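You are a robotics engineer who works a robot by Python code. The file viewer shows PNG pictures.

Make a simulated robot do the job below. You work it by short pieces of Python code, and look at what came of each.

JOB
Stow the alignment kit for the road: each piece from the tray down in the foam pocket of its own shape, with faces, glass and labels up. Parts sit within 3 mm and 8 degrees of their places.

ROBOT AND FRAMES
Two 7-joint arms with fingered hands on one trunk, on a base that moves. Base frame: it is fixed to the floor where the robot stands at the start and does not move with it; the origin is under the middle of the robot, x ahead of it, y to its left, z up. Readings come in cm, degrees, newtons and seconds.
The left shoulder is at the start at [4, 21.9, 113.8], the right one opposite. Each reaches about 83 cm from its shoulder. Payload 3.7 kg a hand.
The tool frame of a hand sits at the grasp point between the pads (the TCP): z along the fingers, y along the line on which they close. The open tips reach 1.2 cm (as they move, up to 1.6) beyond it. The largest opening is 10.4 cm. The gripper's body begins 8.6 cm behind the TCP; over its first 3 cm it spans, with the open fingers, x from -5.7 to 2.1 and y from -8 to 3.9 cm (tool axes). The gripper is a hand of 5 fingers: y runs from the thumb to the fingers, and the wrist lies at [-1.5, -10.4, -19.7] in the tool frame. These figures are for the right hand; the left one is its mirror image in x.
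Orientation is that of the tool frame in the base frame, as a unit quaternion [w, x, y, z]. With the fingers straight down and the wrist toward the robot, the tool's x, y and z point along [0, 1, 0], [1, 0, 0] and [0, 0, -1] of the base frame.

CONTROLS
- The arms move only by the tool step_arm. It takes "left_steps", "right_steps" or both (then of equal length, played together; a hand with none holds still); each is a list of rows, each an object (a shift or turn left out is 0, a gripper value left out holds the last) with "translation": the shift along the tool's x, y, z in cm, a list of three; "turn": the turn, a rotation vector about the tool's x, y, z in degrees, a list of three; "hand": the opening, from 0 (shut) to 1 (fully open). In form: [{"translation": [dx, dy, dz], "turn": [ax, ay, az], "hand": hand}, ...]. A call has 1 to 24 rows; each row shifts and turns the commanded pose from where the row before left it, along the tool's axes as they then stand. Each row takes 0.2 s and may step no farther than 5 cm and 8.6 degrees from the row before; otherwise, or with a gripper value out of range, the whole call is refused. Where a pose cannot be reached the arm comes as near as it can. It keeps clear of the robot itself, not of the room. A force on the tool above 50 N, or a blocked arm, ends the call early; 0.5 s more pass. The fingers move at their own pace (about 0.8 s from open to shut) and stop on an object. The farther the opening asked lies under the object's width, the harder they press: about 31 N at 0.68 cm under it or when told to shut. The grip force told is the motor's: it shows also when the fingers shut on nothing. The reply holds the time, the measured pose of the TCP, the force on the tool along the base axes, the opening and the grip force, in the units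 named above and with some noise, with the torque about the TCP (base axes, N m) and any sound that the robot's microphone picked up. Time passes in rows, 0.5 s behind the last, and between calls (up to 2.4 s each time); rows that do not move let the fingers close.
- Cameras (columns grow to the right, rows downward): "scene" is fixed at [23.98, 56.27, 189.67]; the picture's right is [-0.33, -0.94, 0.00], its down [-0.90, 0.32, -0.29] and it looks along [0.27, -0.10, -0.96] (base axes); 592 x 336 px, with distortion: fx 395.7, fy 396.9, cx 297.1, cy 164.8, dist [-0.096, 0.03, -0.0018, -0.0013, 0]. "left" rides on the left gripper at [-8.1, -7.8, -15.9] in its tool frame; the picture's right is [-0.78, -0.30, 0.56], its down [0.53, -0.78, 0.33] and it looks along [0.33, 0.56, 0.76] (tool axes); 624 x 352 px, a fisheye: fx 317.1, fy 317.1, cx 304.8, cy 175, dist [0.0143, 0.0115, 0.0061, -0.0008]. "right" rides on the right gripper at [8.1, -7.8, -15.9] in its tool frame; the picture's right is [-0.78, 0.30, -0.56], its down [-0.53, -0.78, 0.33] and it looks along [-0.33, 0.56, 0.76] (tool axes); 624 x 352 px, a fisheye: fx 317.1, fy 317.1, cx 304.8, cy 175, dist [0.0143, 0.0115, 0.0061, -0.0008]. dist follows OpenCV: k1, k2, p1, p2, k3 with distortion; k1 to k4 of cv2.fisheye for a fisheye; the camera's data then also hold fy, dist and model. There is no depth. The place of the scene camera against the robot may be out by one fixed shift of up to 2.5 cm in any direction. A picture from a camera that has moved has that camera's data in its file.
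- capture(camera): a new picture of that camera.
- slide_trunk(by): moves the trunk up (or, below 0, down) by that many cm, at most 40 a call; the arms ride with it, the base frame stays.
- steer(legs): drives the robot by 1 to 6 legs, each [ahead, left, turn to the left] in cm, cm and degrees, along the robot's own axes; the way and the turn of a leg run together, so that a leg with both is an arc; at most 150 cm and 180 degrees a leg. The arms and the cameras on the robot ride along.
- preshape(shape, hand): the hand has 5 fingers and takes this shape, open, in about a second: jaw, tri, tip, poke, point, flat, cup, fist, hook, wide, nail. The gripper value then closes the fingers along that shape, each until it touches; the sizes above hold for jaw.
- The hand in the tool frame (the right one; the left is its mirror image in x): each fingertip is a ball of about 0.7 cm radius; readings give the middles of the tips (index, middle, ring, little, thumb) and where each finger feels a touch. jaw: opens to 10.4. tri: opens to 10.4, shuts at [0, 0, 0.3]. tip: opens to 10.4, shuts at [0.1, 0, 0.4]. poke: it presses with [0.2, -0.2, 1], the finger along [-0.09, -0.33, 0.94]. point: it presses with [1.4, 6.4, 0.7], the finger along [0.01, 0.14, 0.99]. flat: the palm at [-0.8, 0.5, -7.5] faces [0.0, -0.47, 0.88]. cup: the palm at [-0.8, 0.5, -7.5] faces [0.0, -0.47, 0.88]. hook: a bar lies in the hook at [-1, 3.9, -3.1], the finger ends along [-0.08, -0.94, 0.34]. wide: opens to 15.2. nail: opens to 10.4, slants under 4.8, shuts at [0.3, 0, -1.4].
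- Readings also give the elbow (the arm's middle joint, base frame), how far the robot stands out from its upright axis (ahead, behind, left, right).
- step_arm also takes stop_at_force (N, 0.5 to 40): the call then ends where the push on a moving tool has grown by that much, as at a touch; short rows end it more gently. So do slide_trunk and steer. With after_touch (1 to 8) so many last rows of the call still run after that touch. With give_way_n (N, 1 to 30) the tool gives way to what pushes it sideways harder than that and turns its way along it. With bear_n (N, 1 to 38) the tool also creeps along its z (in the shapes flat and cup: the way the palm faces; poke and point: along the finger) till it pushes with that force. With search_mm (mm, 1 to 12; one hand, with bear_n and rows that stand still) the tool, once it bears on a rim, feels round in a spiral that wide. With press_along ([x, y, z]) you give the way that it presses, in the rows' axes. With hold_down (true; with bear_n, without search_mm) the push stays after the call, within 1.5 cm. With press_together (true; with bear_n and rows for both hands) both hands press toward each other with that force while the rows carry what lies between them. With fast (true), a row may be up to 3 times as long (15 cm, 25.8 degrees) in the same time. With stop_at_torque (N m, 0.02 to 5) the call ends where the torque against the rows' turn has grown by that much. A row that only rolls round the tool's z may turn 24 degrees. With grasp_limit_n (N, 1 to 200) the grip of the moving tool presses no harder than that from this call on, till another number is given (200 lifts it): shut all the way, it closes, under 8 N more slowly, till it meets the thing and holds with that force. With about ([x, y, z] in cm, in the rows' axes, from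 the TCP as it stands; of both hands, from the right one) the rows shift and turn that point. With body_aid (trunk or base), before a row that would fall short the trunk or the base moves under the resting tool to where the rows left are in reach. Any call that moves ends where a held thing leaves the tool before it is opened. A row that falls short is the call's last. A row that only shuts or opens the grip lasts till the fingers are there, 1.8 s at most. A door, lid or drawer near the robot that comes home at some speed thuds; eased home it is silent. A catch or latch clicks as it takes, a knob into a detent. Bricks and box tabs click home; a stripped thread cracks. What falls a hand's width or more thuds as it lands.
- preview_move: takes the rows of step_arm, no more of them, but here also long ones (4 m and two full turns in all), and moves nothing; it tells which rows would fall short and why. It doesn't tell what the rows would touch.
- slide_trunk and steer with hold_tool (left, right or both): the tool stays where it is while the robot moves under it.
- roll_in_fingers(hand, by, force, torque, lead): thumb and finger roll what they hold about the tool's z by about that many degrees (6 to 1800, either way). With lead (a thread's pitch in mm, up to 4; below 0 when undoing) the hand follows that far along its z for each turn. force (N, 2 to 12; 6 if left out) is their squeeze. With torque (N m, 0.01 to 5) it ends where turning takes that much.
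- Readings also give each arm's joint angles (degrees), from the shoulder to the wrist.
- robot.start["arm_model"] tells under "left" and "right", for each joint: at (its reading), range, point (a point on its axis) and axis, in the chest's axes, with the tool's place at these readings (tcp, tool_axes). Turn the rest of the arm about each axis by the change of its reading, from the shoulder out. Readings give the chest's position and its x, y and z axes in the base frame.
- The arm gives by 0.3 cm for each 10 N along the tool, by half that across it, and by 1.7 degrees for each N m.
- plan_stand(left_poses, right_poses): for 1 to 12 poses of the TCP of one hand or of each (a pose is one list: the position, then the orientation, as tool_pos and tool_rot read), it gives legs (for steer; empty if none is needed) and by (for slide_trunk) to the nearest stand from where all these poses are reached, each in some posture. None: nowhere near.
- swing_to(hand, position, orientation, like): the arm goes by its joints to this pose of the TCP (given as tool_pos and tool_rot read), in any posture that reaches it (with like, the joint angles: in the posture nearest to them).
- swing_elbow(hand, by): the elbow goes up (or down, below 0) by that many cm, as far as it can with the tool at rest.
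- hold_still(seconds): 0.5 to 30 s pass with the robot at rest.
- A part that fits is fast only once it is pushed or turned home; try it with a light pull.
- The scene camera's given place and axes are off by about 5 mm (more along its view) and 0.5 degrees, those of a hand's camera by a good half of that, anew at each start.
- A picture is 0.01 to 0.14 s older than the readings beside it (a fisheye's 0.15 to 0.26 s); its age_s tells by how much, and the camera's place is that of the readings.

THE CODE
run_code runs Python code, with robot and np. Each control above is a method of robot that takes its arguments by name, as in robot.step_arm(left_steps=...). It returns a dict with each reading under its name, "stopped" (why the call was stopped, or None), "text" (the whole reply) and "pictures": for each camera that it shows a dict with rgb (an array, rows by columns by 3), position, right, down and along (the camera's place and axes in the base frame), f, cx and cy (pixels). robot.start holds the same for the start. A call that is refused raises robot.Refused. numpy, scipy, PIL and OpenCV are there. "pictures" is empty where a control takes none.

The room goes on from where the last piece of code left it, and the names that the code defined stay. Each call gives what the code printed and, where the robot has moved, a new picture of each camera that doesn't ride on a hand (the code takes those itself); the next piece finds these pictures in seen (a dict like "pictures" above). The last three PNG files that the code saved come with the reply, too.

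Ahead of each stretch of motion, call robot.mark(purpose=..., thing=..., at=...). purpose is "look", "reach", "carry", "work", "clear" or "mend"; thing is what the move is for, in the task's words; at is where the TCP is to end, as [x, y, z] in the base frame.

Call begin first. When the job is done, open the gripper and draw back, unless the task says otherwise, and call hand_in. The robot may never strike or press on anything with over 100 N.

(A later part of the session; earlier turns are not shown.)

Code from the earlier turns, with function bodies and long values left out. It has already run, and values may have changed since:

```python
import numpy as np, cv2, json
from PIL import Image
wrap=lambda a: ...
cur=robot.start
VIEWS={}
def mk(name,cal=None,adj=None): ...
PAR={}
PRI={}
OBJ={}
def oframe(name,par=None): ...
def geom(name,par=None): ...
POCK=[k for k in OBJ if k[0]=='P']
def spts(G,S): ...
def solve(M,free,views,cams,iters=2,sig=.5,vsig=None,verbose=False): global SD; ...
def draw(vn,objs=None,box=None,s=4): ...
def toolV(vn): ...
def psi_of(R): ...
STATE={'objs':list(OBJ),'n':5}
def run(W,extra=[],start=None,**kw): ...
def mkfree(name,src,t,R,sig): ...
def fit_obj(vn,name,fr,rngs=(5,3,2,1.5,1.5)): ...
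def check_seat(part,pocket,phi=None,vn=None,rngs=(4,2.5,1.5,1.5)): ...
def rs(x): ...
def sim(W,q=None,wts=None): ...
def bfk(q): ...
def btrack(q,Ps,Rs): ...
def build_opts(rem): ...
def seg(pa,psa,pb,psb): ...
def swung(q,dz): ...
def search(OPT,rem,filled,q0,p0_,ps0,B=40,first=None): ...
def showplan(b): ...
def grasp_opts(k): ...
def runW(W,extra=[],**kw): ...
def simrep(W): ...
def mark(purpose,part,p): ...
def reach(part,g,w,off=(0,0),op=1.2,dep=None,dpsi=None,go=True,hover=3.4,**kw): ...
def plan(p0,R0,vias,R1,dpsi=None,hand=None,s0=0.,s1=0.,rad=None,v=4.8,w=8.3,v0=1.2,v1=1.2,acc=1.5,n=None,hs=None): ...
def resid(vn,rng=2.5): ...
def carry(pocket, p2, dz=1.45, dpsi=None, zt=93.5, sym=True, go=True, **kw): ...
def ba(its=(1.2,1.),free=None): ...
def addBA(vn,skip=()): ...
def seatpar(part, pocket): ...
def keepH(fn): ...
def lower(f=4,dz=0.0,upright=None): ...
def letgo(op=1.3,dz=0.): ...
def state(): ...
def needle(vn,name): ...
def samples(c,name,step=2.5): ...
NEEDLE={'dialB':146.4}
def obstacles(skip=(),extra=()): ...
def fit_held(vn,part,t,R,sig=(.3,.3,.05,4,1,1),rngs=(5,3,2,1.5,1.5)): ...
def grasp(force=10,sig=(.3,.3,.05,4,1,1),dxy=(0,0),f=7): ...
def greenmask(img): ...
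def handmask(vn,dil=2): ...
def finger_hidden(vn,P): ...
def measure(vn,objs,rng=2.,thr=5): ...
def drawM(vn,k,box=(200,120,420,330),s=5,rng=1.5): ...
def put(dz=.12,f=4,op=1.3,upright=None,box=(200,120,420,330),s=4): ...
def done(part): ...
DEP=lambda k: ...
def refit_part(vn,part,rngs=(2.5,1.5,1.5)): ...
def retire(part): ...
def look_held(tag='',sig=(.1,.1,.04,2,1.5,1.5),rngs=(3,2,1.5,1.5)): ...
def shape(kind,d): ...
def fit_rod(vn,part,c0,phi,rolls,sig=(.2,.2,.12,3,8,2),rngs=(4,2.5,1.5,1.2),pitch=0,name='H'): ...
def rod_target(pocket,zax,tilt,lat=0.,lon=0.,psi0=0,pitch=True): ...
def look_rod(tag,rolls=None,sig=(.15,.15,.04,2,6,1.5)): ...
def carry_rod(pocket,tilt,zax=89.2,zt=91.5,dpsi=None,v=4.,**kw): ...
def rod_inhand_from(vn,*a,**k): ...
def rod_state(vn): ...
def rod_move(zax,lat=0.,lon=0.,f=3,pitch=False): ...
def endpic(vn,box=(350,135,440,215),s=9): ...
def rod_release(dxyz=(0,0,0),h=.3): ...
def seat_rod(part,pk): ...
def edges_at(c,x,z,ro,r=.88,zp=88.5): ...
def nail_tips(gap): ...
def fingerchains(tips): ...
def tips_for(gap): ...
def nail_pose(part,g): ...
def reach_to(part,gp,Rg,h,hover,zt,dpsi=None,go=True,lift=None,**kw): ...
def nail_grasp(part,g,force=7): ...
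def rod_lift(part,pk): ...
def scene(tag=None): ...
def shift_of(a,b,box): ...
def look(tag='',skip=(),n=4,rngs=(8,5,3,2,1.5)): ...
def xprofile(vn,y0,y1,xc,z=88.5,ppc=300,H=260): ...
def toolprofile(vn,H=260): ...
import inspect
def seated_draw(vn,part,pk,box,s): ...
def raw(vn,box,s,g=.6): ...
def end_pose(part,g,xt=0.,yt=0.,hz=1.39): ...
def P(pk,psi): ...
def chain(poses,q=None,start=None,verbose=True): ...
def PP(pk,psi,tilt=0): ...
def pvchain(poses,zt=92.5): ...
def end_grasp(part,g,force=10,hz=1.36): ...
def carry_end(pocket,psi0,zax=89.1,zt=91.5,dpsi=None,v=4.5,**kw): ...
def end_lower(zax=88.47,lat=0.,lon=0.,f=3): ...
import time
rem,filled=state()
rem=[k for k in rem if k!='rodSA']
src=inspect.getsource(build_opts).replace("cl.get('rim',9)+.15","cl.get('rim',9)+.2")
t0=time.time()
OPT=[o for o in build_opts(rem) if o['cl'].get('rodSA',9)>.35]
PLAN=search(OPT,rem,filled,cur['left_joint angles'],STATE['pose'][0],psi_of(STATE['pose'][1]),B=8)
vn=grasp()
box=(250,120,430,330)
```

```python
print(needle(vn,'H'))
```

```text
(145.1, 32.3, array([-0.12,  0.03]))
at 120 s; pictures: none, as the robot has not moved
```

```python
def score(vn,name):
    c=mk(vn); sc=0
    for m in measure(vn,[name],1.2): r=((c.proj(spts(geom(name),m['S'])[0])-m['u'])*m['n']).sum(1); sc+=(m['w']*np.exp(-(r/.6)**2)).sum()
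    return sc
def fit_held(vn,part,t,R,sig=(.3,.3,.05,4,1,1),rngs=(5,3,2,1.5,1.5)):
    p=VIEWS[vn]; p['objs']=[k for k in p['objs'] if k not in(part,'H')]+['H']; res=[]; wide=sig[3]>2.5
    for d0,rr in [(0,rngs)]+[(d,(2.5,1.5,1.5)) for d in((-6,-3,0,3,6) if wide else (-2,0,2))]:
        fr=mkfree('H',part,t,R,sig); PAR['H.phi']+=d0; s=fit_obj(vn,'H',fr,rr); res.append((score(vn,'H'),d0,{f:PAR[f] for f in fr},dict(SD),s))
    res.sort(key=lambda x:-x[0]); PAR.update(res[0][2]); SD.update(res[0][3]); s=res[0][4]
    t1,R1,d=oframe('H'); tt,Rt=toolV(vn); STATE['inhand']=((t1-tt)@Rt,Rt.T@R1); STATE['part']=part
    print('held',part,s[0],round(s[1],2),'pose',t1,'phi %.1f rx %.1f ry %.1f'%(d['phi'],d['rx'],d['ry']),'moved',t1-t,'dphi %.1f'%wrap(d['phi']-PRI['H.phi'][0]),'in tool',STATE['inhand'][0],'scores',[(round(x[0]),round(wrap(x[2]['H.phi']-PRI['H.phi'][0]),1)) for x in res])
    if OBJ[part]['kind']=='dial': print('  needle',needle(vn,'H'))
t,Rp,_=oframe('dialA'); fit_held('L49','dialA',t,Rp)
Image.fromarray(np.hstack([drawM('L49','H',box,4),raw('L49',box,4,1.2)])).save('a.png')
```

```text
held dialA 124 0.38 pose [30.75  7.21 85.46] phi -173.0 rx -0.5 ry -0.4 moved [-0.01  0.13 -0.04] dphi -2.6 in tool [-0.09 -0.08  1.93] scores [(61, np.float64(-2.6)), (54, np.float64(-3.6)), (41, np.float64(0.2)), (37, np.float64(-0.4)), (29, np.float64(5.0)), (27, np.float64(3.6))]
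  needle (147.7, 32.4, array([-0.12,  0.02]))
at 120 s; pictures: a.png
```

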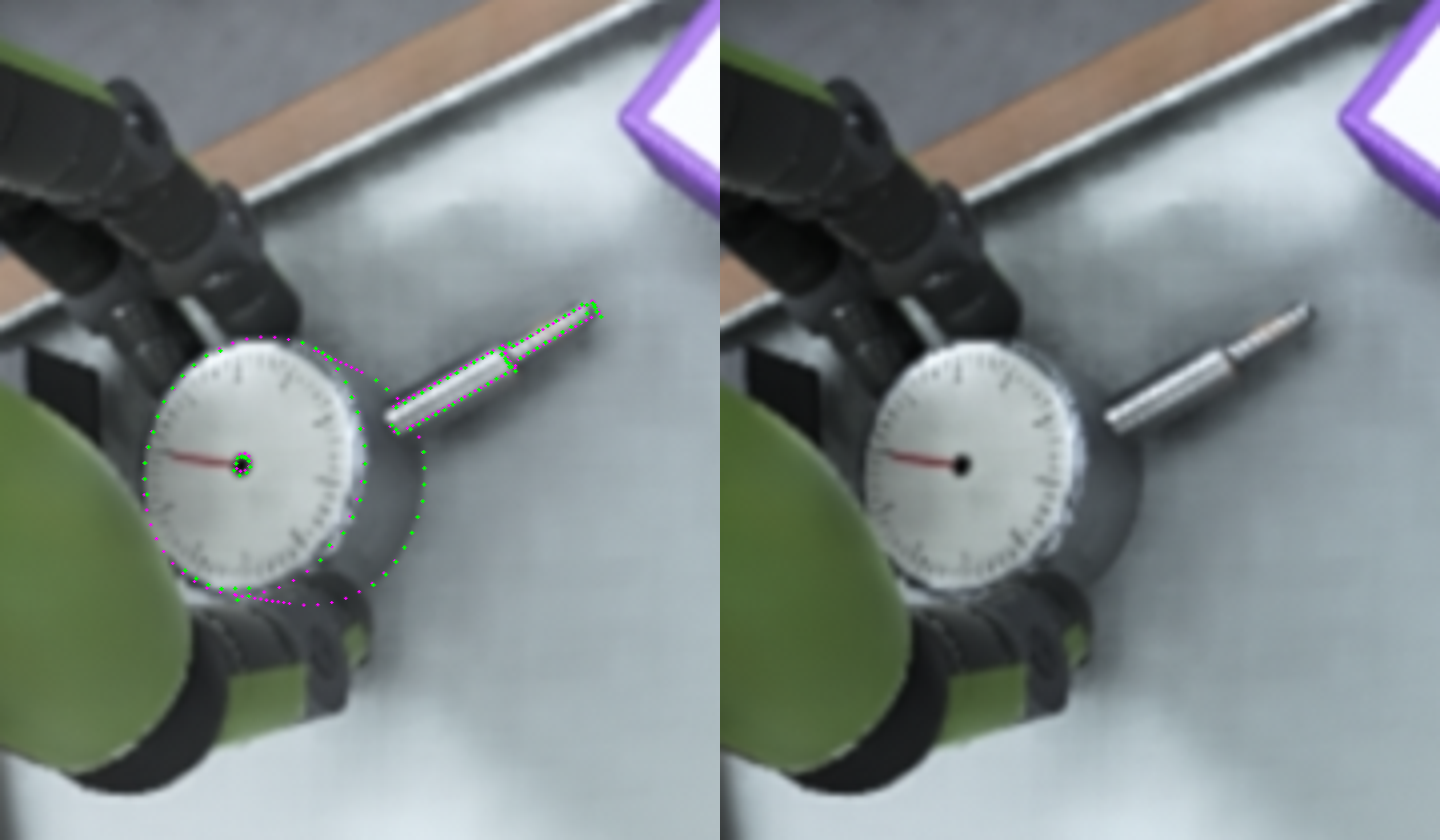

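```python
vn=carry('Pdial1',0,zt=92.8)
if vn: Image.fromarray(np.hstack([draw(vn,['H','Pdial1'],box,4),raw(vn,box,4,1.)])).save('a.png')
```

```text
rows 19 psi 2.4 clear [('s_rodLA', 0.73), ('bin', 8.37), ('s_tape', 8.75)]
sim: min margin 36 (joint 2) end [ 25. 105. -70.  79. 127. -16. -13.]
preview 19 every row is in reach
t 124.9 stopped None tcp [27.8  74.03 90.26] F [0.0, 0.0, -0.1] gap 3.66 grip 10.0 q [-30.1, 58.0, 49.2, 80.4, 63.3, -61.7, -4.8]
    left_touch : [[-0.71, 1.88, 0.36], [0.78, 1.95, 0.32], None, None, [0.01, -2.07, 0.29]]
L50 over Pdial1 fit 916 0.14 adj [ 0.01  0.21 -0.12 -0.06 -0.08  0.08] tcp [27.7  74.3  90.31] psi 2.39 tilt [ 0.03 -0.17]
held dialA 116 0.29 pose [27.61 74.25 88.39] phi -88.4 rx 1.3 ry 0.3 moved [-0.02  0.06  0.02] dphi 1.7 in tool [-0.03 -0.09  1.92] scores [(72, np.float64(1.7)), (72, np.float64(1.7)), (72, np.float64(1.7)), (52, np.float64(-1.0))]
  needle (146.2, 36.3, array([-0.08,  0.06]))
  part at [27.61 74.25 88.39] phi -88.4
  off pocket [-0.22  0.29  1.37] dphi 1.7
at 125 s; pictures: scene, a.png
```

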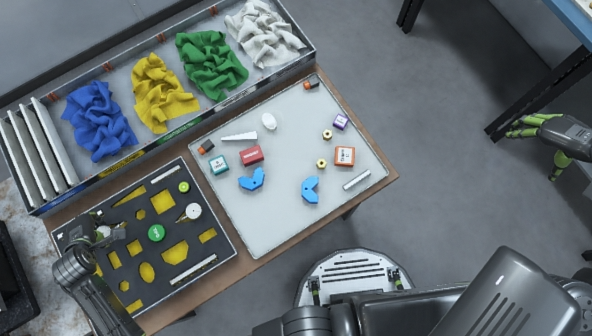

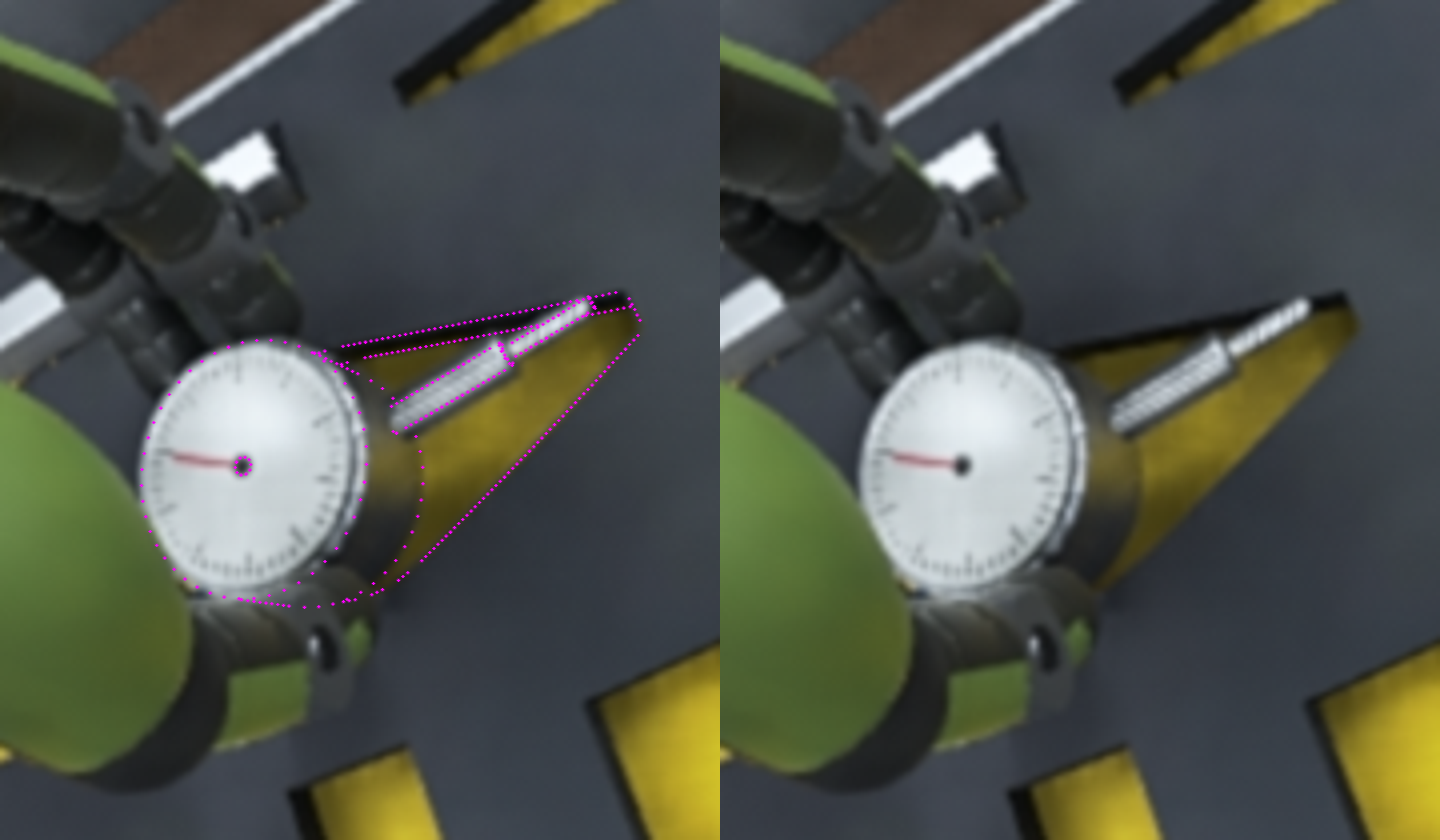

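```python
addBA('L50'); vn=put(box=box)
```

```text
shift [ 0.22 -0.3  -1.25] turn [ 0.16  0.03 -1.69] to z 89.12, left over floor 0.19
t 126.8 stopped stopped in row 7 (left hand): the force on the tool changed by as much as was asked; the commanded pose now lies on the row's line, as far along as the tool got tcp [28.08 73.54 89.48] F [-1.5, -0.4, -1.7] gap 3.53 grip 10.1 q [-28.8, 58.3, 46.9, 78.8, 64.3, -60.6, -6.7]
    left_touch : [[-0.67, 1.82, 0.46], [0.72, 1.96, 0.28], None, None, [0.16, -2.17, 0.34]]
    stopped in row 7 (left hand) : the force on the tool changed by as much as was asked; the commanded pose now lies on the row's line, as far along as the tool got
L51 down in Pdial1 fit 890 0.15 adj [-0.17 -0.04 -0.09 -0.01 -0.1  -0.01] tcp [27.99 73.76 89.45] psi 1.06 tilt [-0.19 -0.24]
held dialA 111 0.31 pose [27.85 73.77 87.53] phi -90.0 rx 0.9 ry 1.1 moved [-0.05  0.05  0.  ] dphi -0.3 in tool [ 0.02 -0.14  1.91] scores [(69, np.float64(-0.3)), (69, np.float64(-0.4)), (69, np.float64(-0.3)), (47, np.float64(1.9))]
  needle (146.0, 33.2, array([-0.08,  0.06]))
  part at [27.85 73.77 87.53] phi -90.0
  off pocket [ 0.02 -0.19  0.51] dphi 0.1
NOT released
at 127 s; pictures: scene, a.png
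```

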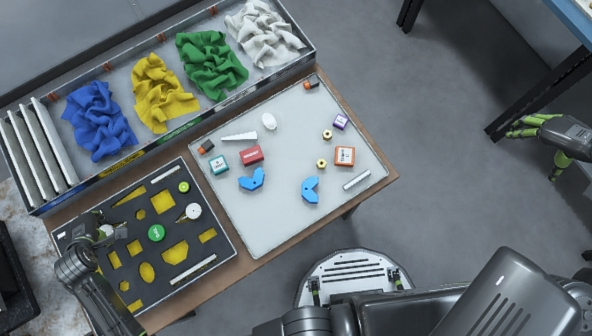

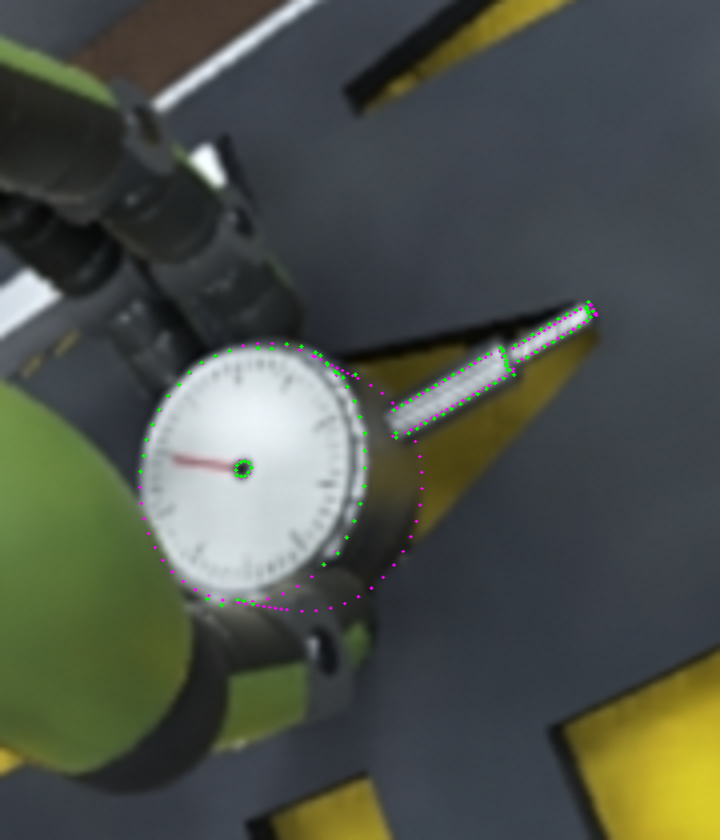

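```python
def letgo(op=1.3,d=(0,0,0)):
    part=STATE['part']; pl=STATE['pl']; p,R=STATE['pose']; h=(STATE['g']['w']+op)/10.25; STATE['hand']=h
    if np.any(d): r=run([(p+d,R,None)],extra=[{}]) if False else None
    mark('clear',part,p+[0,0,3])
    r=run([(p+d,R,None),(p+d,R,None)] if np.any(d) else [],extra=[{'hand':h},{}]); print('tips',r['left_fingertips'])
    vn=check_seat(part,pl['pocket'],pl['phi']); STATE['seat'][part]=pl['pocket']; return vn
vn=letgo(d=np.array([-.02,.15,-.2])); Image.fromarray(np.hstack([drawM(vn,'s_dialA',box,4),raw(vn,box,4,1.)])).save('a.png')
```

```text
t 128.8 stopped None tcp [28.16 73.87 89.35] F [0.5, -0.6, 0.2] gap 5.43 grip 0.0 q [-28.7, 58.3, 46.9, 78.3, 64.5, -60.3, -7.2]
    left_mean force : [-0.18, -0.11, -0.24]
    right_mean force : [0.04, 0.12, 0.06]
tips [[-0.93, 3.44, 0.43], [0.87, 3.36, 0.49], [2.43, -0.73, -5.47], [3.63, -0.73, -6.3], [-0.03, -3.56, 0.3]]
L52 seated dialA fit 788 0.13 adj [-0.18  0.02 -0.    0.   -0.12  0.05] tcp [28.05 73.95 89.35] psi 1.06 tilt [-0.04 -0.2 ]
SEAT dialA 76 0.34 offset [-0.06 -0.05  0.18] dphi -1.4 rx -0.0 ry 0.7 sd [0.05 0.05 0.07 0.85 0.92 0.88]
at 129 s; pictures: scene, a.png
```

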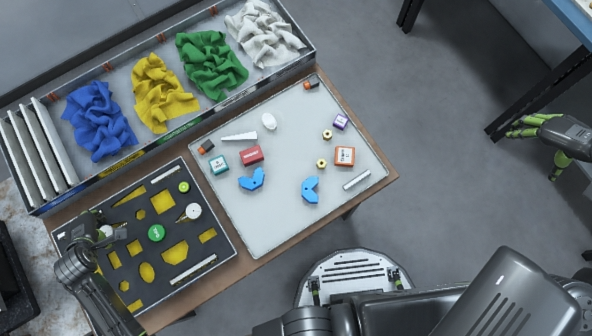

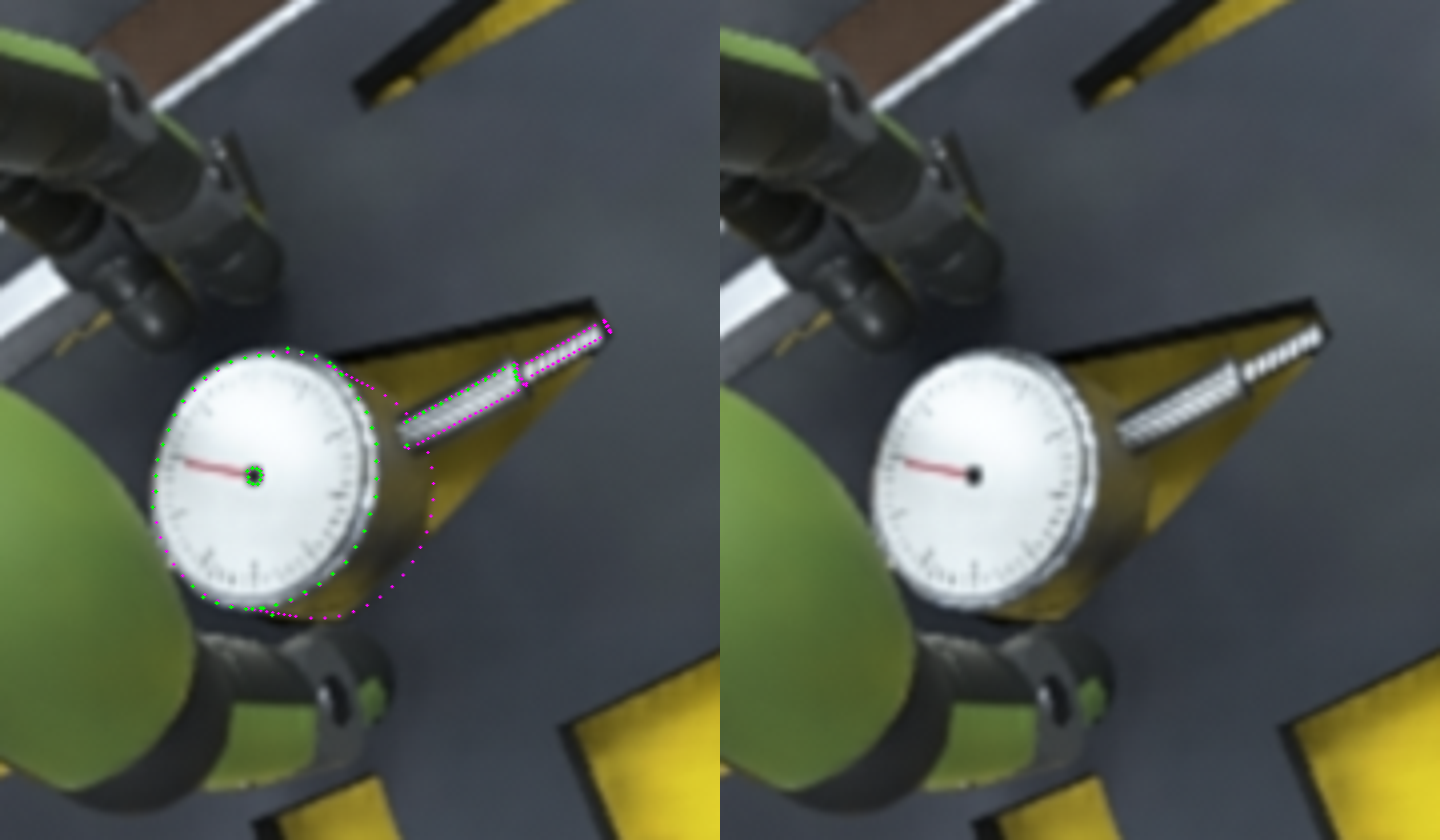

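```python
done('dialA')
vn=reach('orange',-90,5.08,zt=92.8)
box=(250,120,430,330)
if vn: Image.fromarray(np.hstack([drawM(vn,'orange',box,4),raw(vn,box,4,1.3)])).save('a.png')
```

```text
rows 21 psi -127.5 clear [('nutB', 1.14), ('rodSA', 2.44), ('rim', 3.32)]
sim: min margin 0 (joint 1) end [-66. 147.  39.  90. 164. -33. -94.]
preview 22 every row is in reach
t 134.1 stopped None tcp [12.5   9.92 90.92] F [0.0, -0.5, -0.1] gap 6.32 grip 0.1 q [48.1, 24.8, -44.3, 89.3, 80.9, -88.8, -54.4]
L53 over orange fit 466 0.33 adj [-0.04 -0.02  0.01 -0.37 -0.04  0.05] tcp [12.45  9.73 90.8 ] psi -127.47 tilt [-0.06  0.05]
refit orange 223 0.19 [-0.02 -0.   -0.13]
tips [[-0.93, 3.73, 0.4], [0.9, 3.84, 0.38], [2.43, -0.73, -5.47], [3.72, -0.75, -6.15], [0.05, -4.03, 0.24]]
at 134 s; pictures: scene, a.png
```

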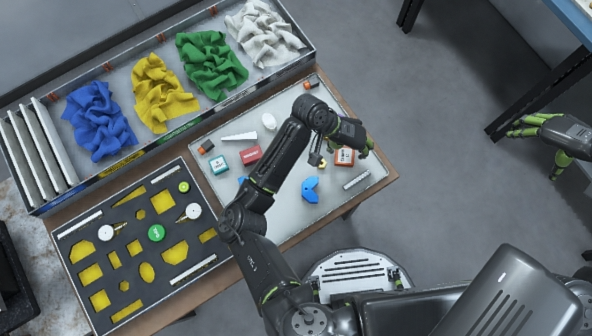

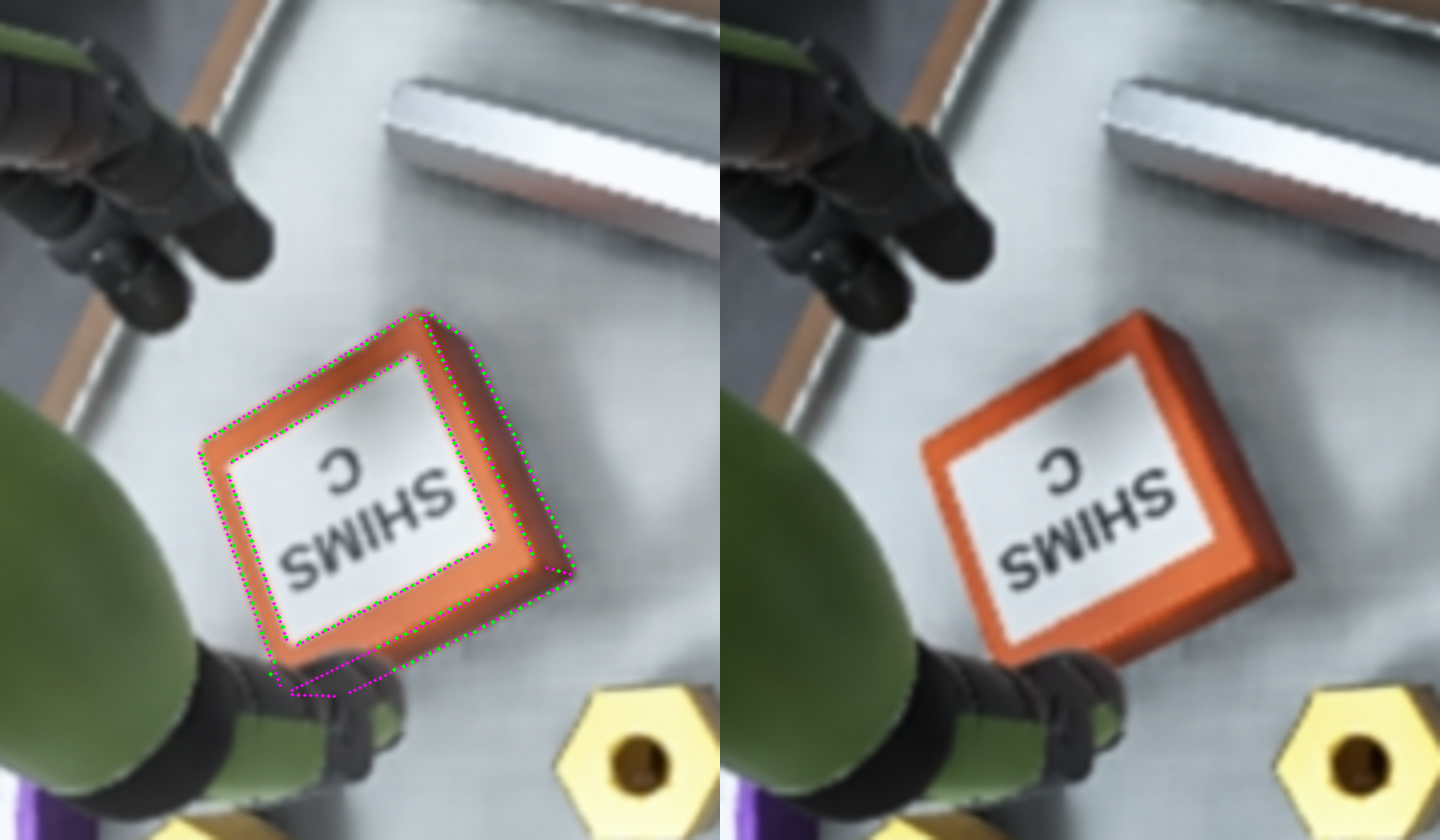

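```python
vn=look('over orange again',skip=['orange']); refit_part(vn,'orange'); addBA(vn)
vn=grasp()
Image.fromarray(np.hstack([drawM(vn,'H',box,4),raw(vn,box,4,1.2)])).save('a.png')
```

```text
L54 over orange again fit 467 0.33 adj [-0.04 -0.02  0.   -0.38 -0.04  0.05] tcp [12.45  9.74 90.8 ] psi -127.47 tilt [-0.06  0.05]
refit orange 223 0.19 [-0.  0. -0.]
correction [ 0.04  0.24 -3.27] -0.2 to [12.49  9.98 87.53]
t 137.0 stopped None tcp [12.58 10.26 87.54] F [-0.2, 0.8, 1.2] gap 4.74 grip 10.1 q [45.3, 24.8, -45.2, 87.2, 79.3, -86.0, -57.9]
    left_mean force : [0.11, -0.36, 0.89]
    left_touch : [[-0.87, 2.47, 0.42], [0.83, 2.5, 0.36], None, None, [0.0, -2.69, 0.29]]
    right_mean force : [0.09, -0.12, -0.06]
tips [[-0.93, 2.97, 0.39], [0.91, 3.01, 0.46], [2.47, -0.72, -5.89], [3.64, -0.81, -6.54], [-0.07, -3.19, 0.31]]
L55 gripped orange fit 547 0.3 adj [ 0.08  0.13 -0.1  -0.5   0.04  0.01] tcp [12.46 10.13 87.54] psi -127.44 tilt [-0.15 -0.07]
held orange 169 0.2 pose [12.64 10.13 85.5 ] phi -37.9 rx 0.3 ry 0.4 moved [ 0.15  0.15 -0.01] dphi -0.2 in tool [ 0.15 -0.12  2.04] scores [(100, np.float64(-0.2)), (100, np.float64(-0.1)), (100, np.float64(-0.1)), (100, np.float64(-0.1)), (100, np.float64(-0.1)), (100, np.float64(-0.1))]
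at 137 s; pictures: scene, a.png
```

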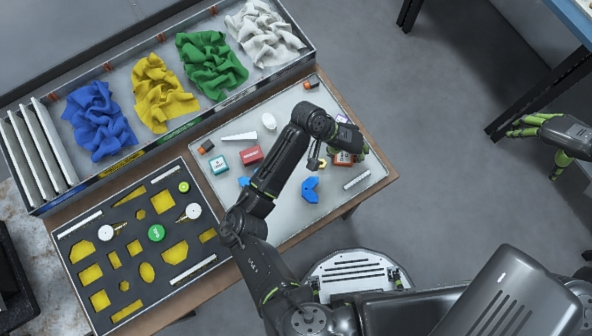

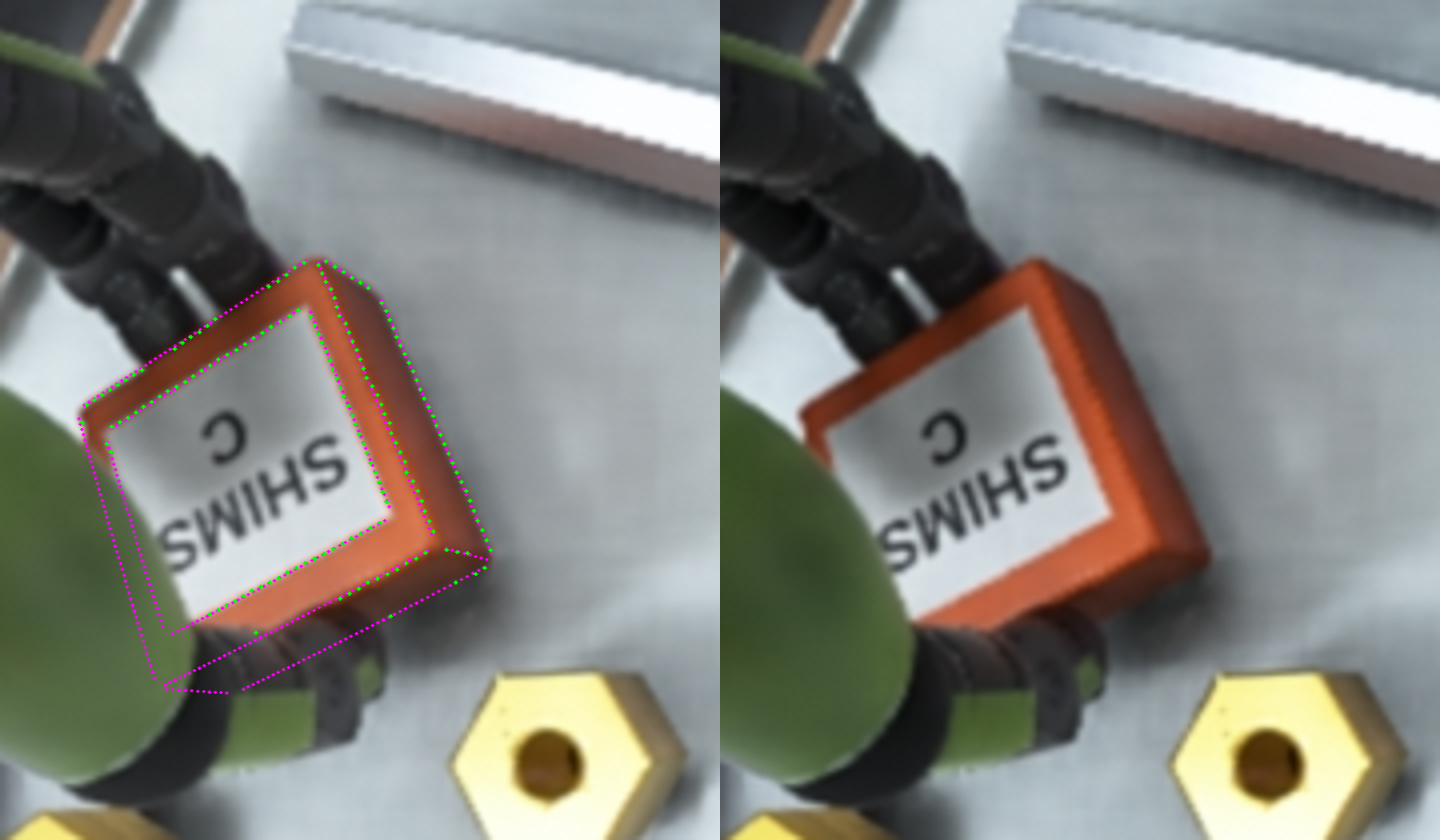

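```python
def unbias(p0,k=.16):
    p,R=STATE['pose']; d=np.r_[(p-p0)[:2],0]; STATE['over']=k*d/np.linalg.norm(d); STATE['hover']=p.copy(); STATE['pose']=(p-STATE['over'],R)
def CARRY(pocket,p2,zt=92.8,box=(250,120,430,330),**kw):
    p0=STATE['pose'][0].copy(); vn=carry(pocket,p2,zt=zt,**kw)
    if vn: addBA(vn); unbias(p0); Image.fromarray(np.hstack([draw(vn,['H',pocket],box,4),raw(vn,box,4,1.)])).save('a.png')
    return vn
def REACH(part,g,w,off=(0,0),zt=92.8,box=(250,120,430,330),**kw):
    p0=STATE['pose'][0].copy(); vn=reach(part,g,w,off,zt=zt,**kw)
    if vn: addBA(vn); unbias(p0); Image.fromarray(np.hstack([drawM(vn,part,box,4),raw(vn,box,4,1.2)])).save('a.png')
    return vn
def GRASP(box=(250,120,430,330),**kw):
    vn=grasp(**kw); Image.fromarray(np.hstack([drawM(vn,'H',box,4),raw(vn,box,4,1.2)])).save('a.png'); return vn
vn=CARRY('Porange',-90)
```

```text
rows 15 psi -89.7 clear [('s_level', 0.45), ('s_rodSB', 3.51), ('s_dialB', 3.58)]
sim: min margin 26 (joint 6) end [ 27.  79. -34.  61. 122. -80. -94.]
preview 15 every row is in reach
t 141.1 stopped None tcp [27.95 57.58 90.82] F [0.2, 0.7, -1.9] gap 4.58 grip 10.3 q [17.5, 71.2, -8.4, 60.8, 106.4, -88.9, -89.4]
    left_touch : [[-0.94, 2.52, 0.38], [0.91, 2.49, 0.34], None, None, [-0.02, -2.77, 0.27]]
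L56 over Porange fit 1352 0.26 adj [ 0.08  0.1  -0.1  -0.14  0.04  0.04] tcp [28.1  57.72 90.69] psi -90.05 tilt [0.14 0.14]
held orange 166 0.22 pose [28.18 57.94 88.64] phi -0.4 rx 1.5 ry 2.1 moved [-0.07  0.1  -0.01] dphi 0.0 in tool [ 0.08 -0.22  2.06] scores [(89, np.float64(0.0)), (89, np.float64(0.0)), (89, np.float64(0.0)), (89, np.float64(0.0))]
  part at [28.19 57.95 88.63] phi -0.4
  off pocket [0.39 0.17 1.61] dphi -0.3
at 141 s; pictures: scene, a.png
```

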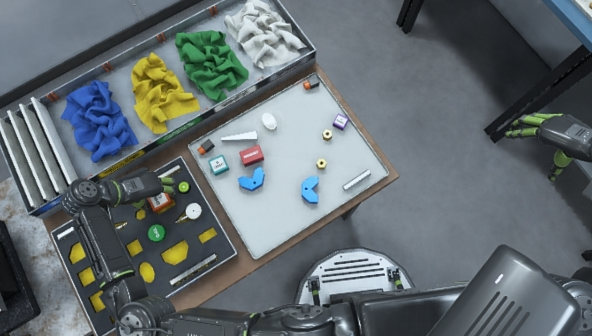

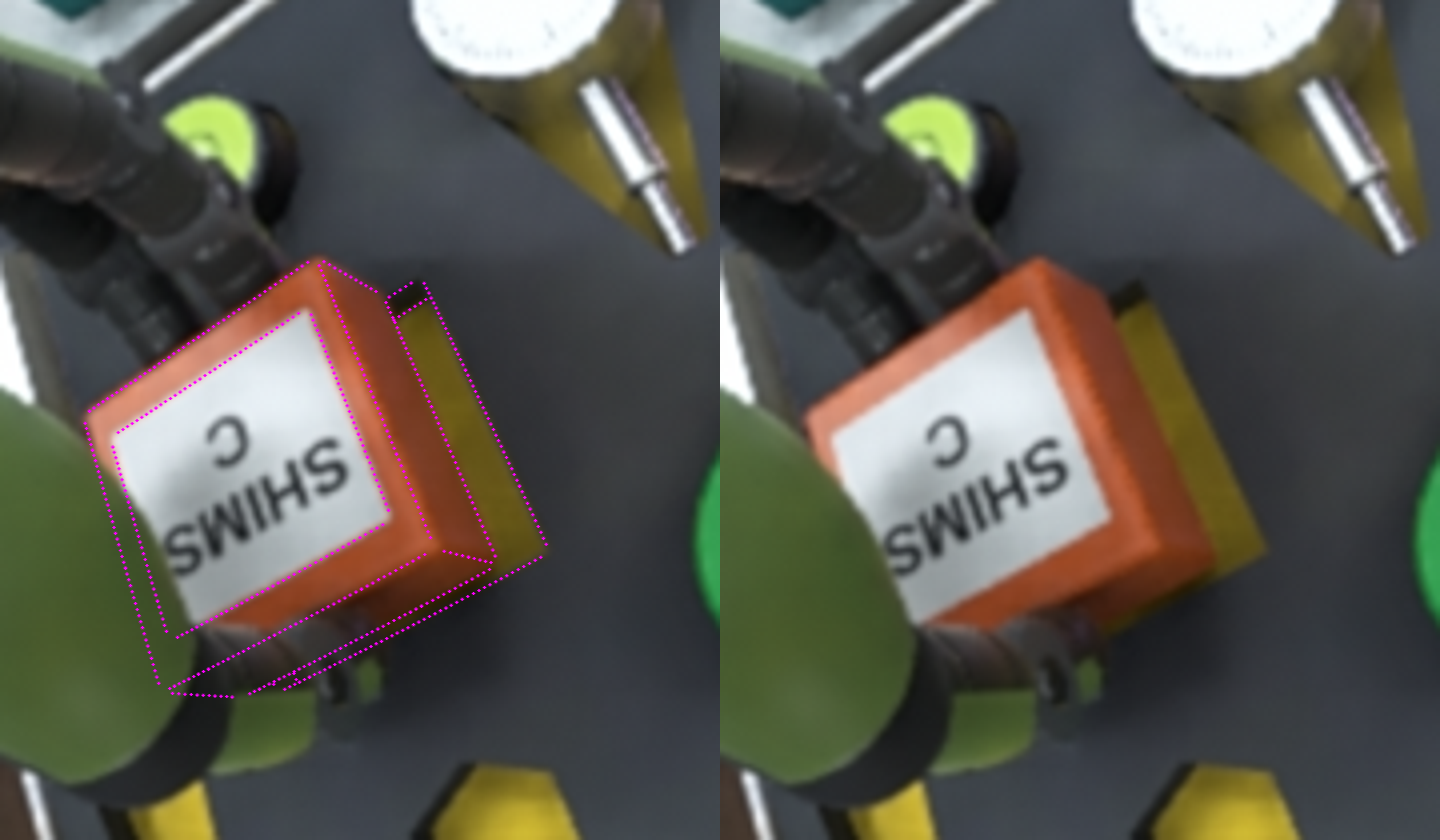

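```python
def PUT(**kw):
    h=STATE['hover'].copy(); p=STATE['pose'][0].copy(); kw.setdefault('box',(250,120,430,330)); return put(**kw)
vn=PUT(op=1.1)
```

```text
shift [-0.33 -0.01 -1.49] turn [-0.13  0.12  0.3 ] to z 89.20, left over floor 0.12
t 142.7 stopped None tcp [27.78 57.63 89.21] F [-0.6, 1.1, -1.3] gap 4.64 grip 10.3 q [15.6, 71.0, -9.3, 60.6, 107.5, -86.5, -90.4]
    left_touch : [[-0.87, 2.43, 0.43], [0.95, 2.4, 0.39], None, None, [-0.09, -2.63, 0.26]]
L57 down in Porange fit 1309 0.25 adj [-0.01  0.02  0.14 -0.04 -0.06 -0.01] tcp [27.65 57.56 89.37] psi -89.59 tilt [0.07 0.14]
held orange 126 0.22 pose [27.72 57.81 87.31] phi 0.5 rx 1.2 ry 1.9 moved [-0.01  0.02  0.  ] dphi 0.5 in tool [ 0.07 -0.24  2.06] scores [(78, np.float64(0.5)), (78, np.float64(0.4)), (78, np.float64(0.4)), (78, np.float64(0.4))]
  part at [27.72 57.81 87.32] phi 0.5
  off pocket [-0.07  0.03  0.3 ] dphi 0.6
t 144.2 stopped None tcp [27.72 57.67 89.27] F [0.0, 1.5, -0.1] gap 6.33 grip 0.1 q [15.5, 71.0, -9.3, 60.7, 107.5, -86.4, -90.3]
    left_mean force : [0.05, 0.25, -0.52]
    right_mean force : [-0.21, -0.19, 0.18]
tips [[-0.9, 3.81, 0.39], [0.86, 3.79, 0.38], [2.54, -0.72, -5.61], [3.53, -0.8, -6.11], [-0.09, -4.08, 0.29]]
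L58 seated orange fit 1233 0.26 adj [ 0.07 -0.07 -0.01 -0.02  0.09  0.14] tcp [27.65 57.49 89.29] psi -89.56 tilt [0.07 0.15]
SEAT orange 148 0.2 offset [-0.02  0.02  0.1 ] dphi 0.6 rx 1.3 ry 0.1 sd [0.05 0.08 0.11 0.36 0.83 0.69]
at 144 s; pictures: scene, a.png
```

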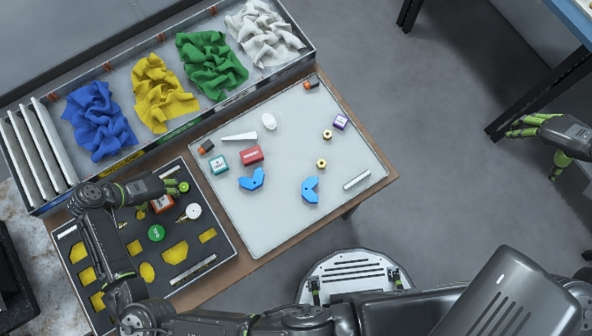

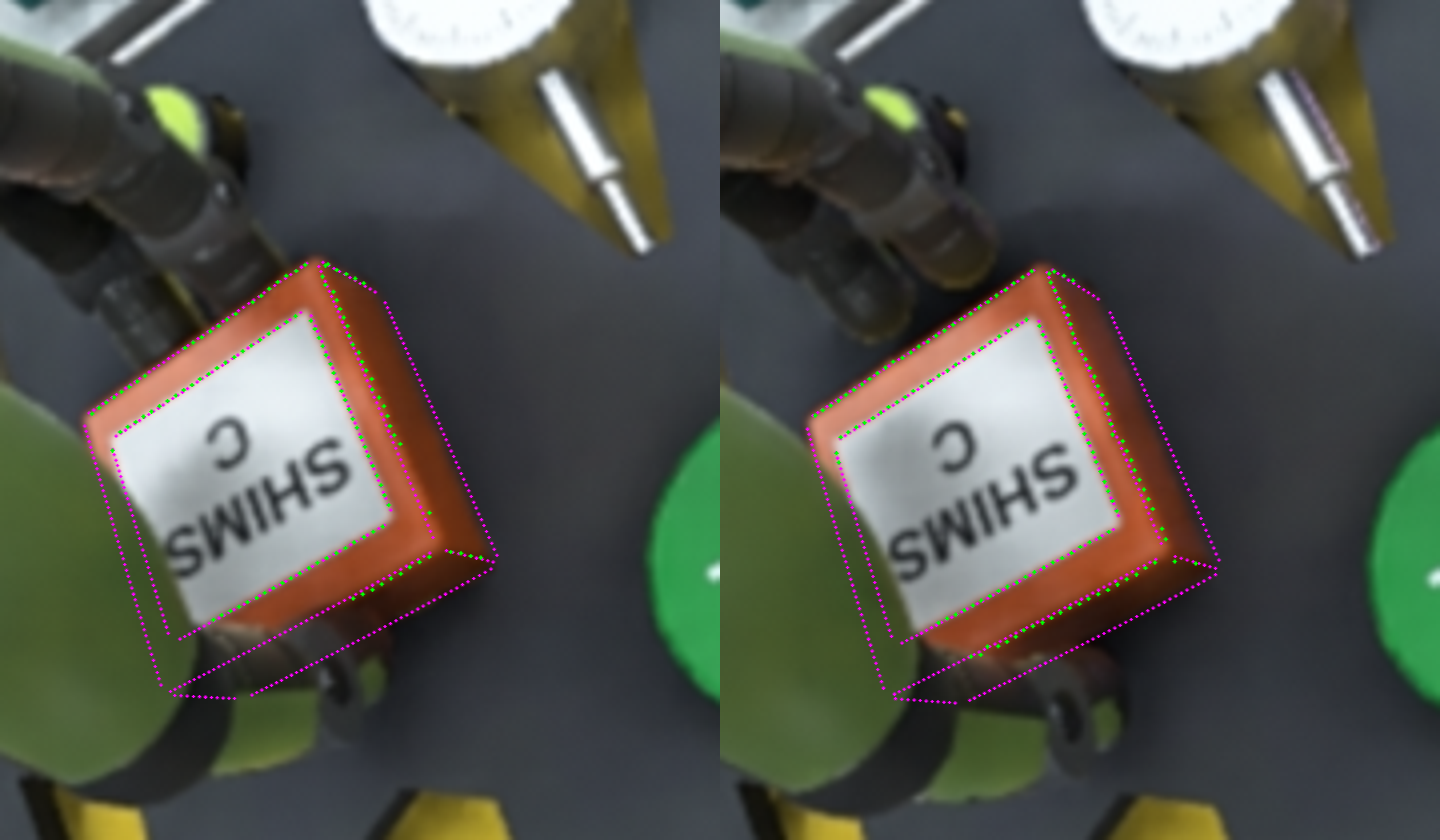

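```python
done('orange')
vn=REACH('nutB',270,2.39)
```

```text
rows 13 psi -92.3 clear [('brA', 1.23), ('nutA', 3.98), ('rodSA', 6.27)]
sim: min margin 28 (joint 6) end [ 26.  32. -27. 107.  61. -81. -29.]
preview 14 every row is in reach
t 147.7 stopped None tcp [14.1  16.62 90.91] F [-0.4, -0.4, 0.0] gap 3.67 grip 0.0 q [35.8, 41.0, -37.6, 110.6, 69.2, -75.5, -20.8]
L59 over nutB fit 401 0.26 adj [-0.11 -0.05 -0.08 -0.07  0.06  0.05] tcp [13.85 16.54 90.91] psi -92.48 tilt [-0.03 -0.07]
refit nutB 67 0.56 [-0.02 -0.02  0.38]
tips [[-0.91, 2.49, 0.36], [0.93, 2.53, 0.38], [2.39, -0.74, -5.47], [3.53, -0.8, -6.11], [-0.01, -2.61, 0.34]]
at 148 s; pictures: scene, a.png
```

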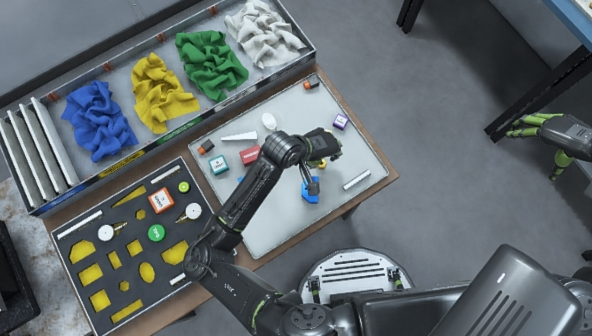

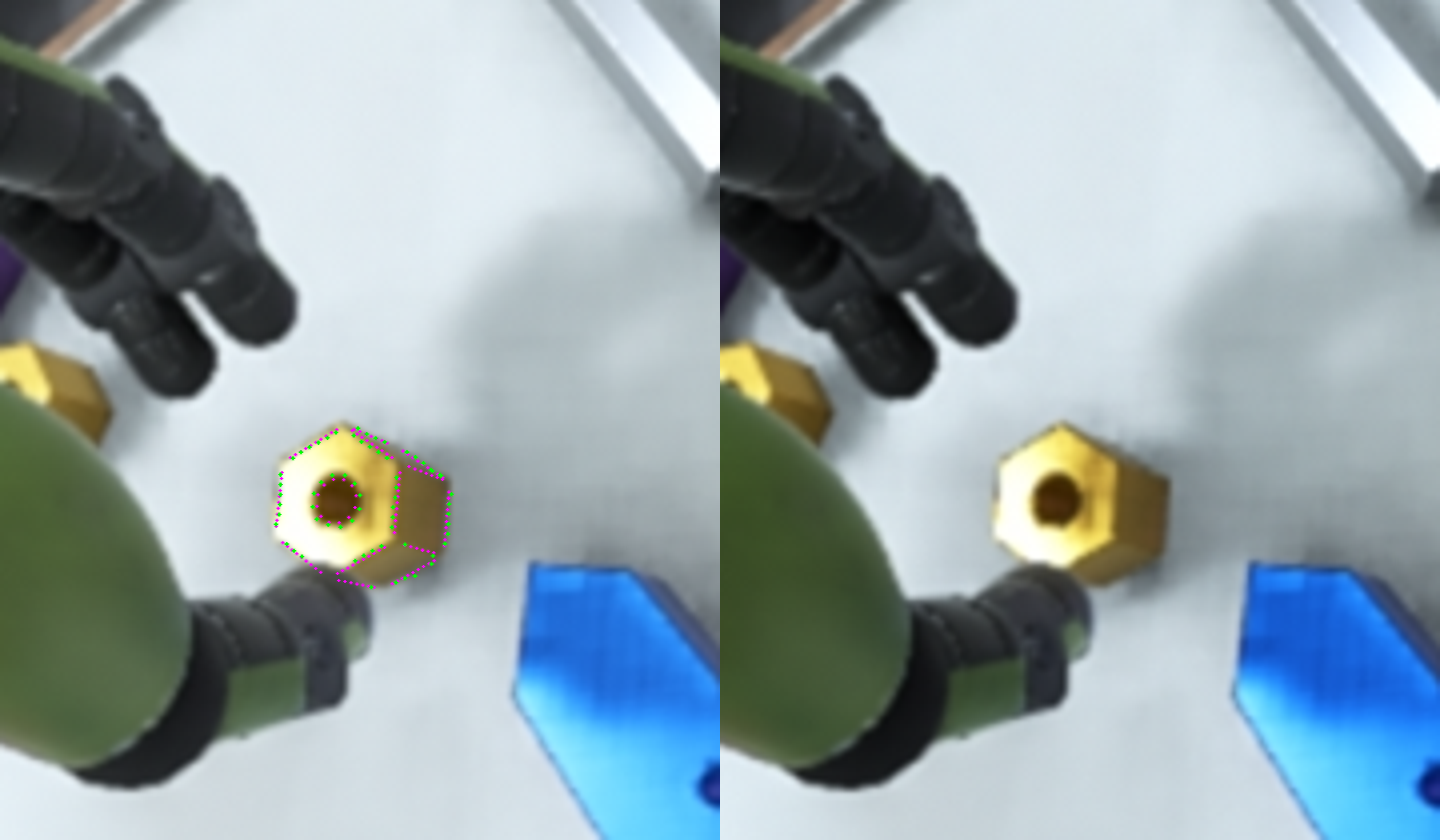

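```python
vn=GRASP()
```

```text
correction [ 0.17 -0.18 -3.41] 0.6 to [14.08 16.51 87.5 ]
t 151.2 stopped None tcp [14.2  16.57 87.52] F [-0.1, -0.3, 1.4] gap 1.77 grip 7.1 q [32.9, 40.1, -39.0, 107.7, 66.6, -71.5, -23.3]
    left_mean force : [0.03, -0.2, -0.18]
    left_touch : [[-0.52, 0.97, 0.39], [0.87, 1.04, 0.42], None, None, [0.16, -1.29, 0.23]]
    right_mean force : [0.13, -0.08, 0.03]
tips [[-0.94, 1.3, 0.39], [0.87, 1.61, 0.47], [2.45, -0.7, -6.18], [3.59, -0.68, -6.81], [-0.12, -1.83, 0.22]]
L60 gripped nutB fit 390 0.38 adj [ 0.08 -0.2   0.09  0.53  0.26 -0.09] tcp [14.09 16.38 87.45] psi -92.10 tilt [-0.23  0.65]
held nutB 56 0.29 pose [14.16 16.52 85.52] phi 3.0 rx 0.1 ry 0.3 moved [0.09 0.01 0.01] dphi 4.9 in tool [ 0.08 -0.12  1.93] scores [(24, np.float64(4.9)), (24, np.float64(4.9)), (24, np.float64(4.9)), (24, np.float64(4.8)), (24, np.float64(4.6)), (24, np.float64(4.4))]
at 151 s; pictures: scene, a.png
```

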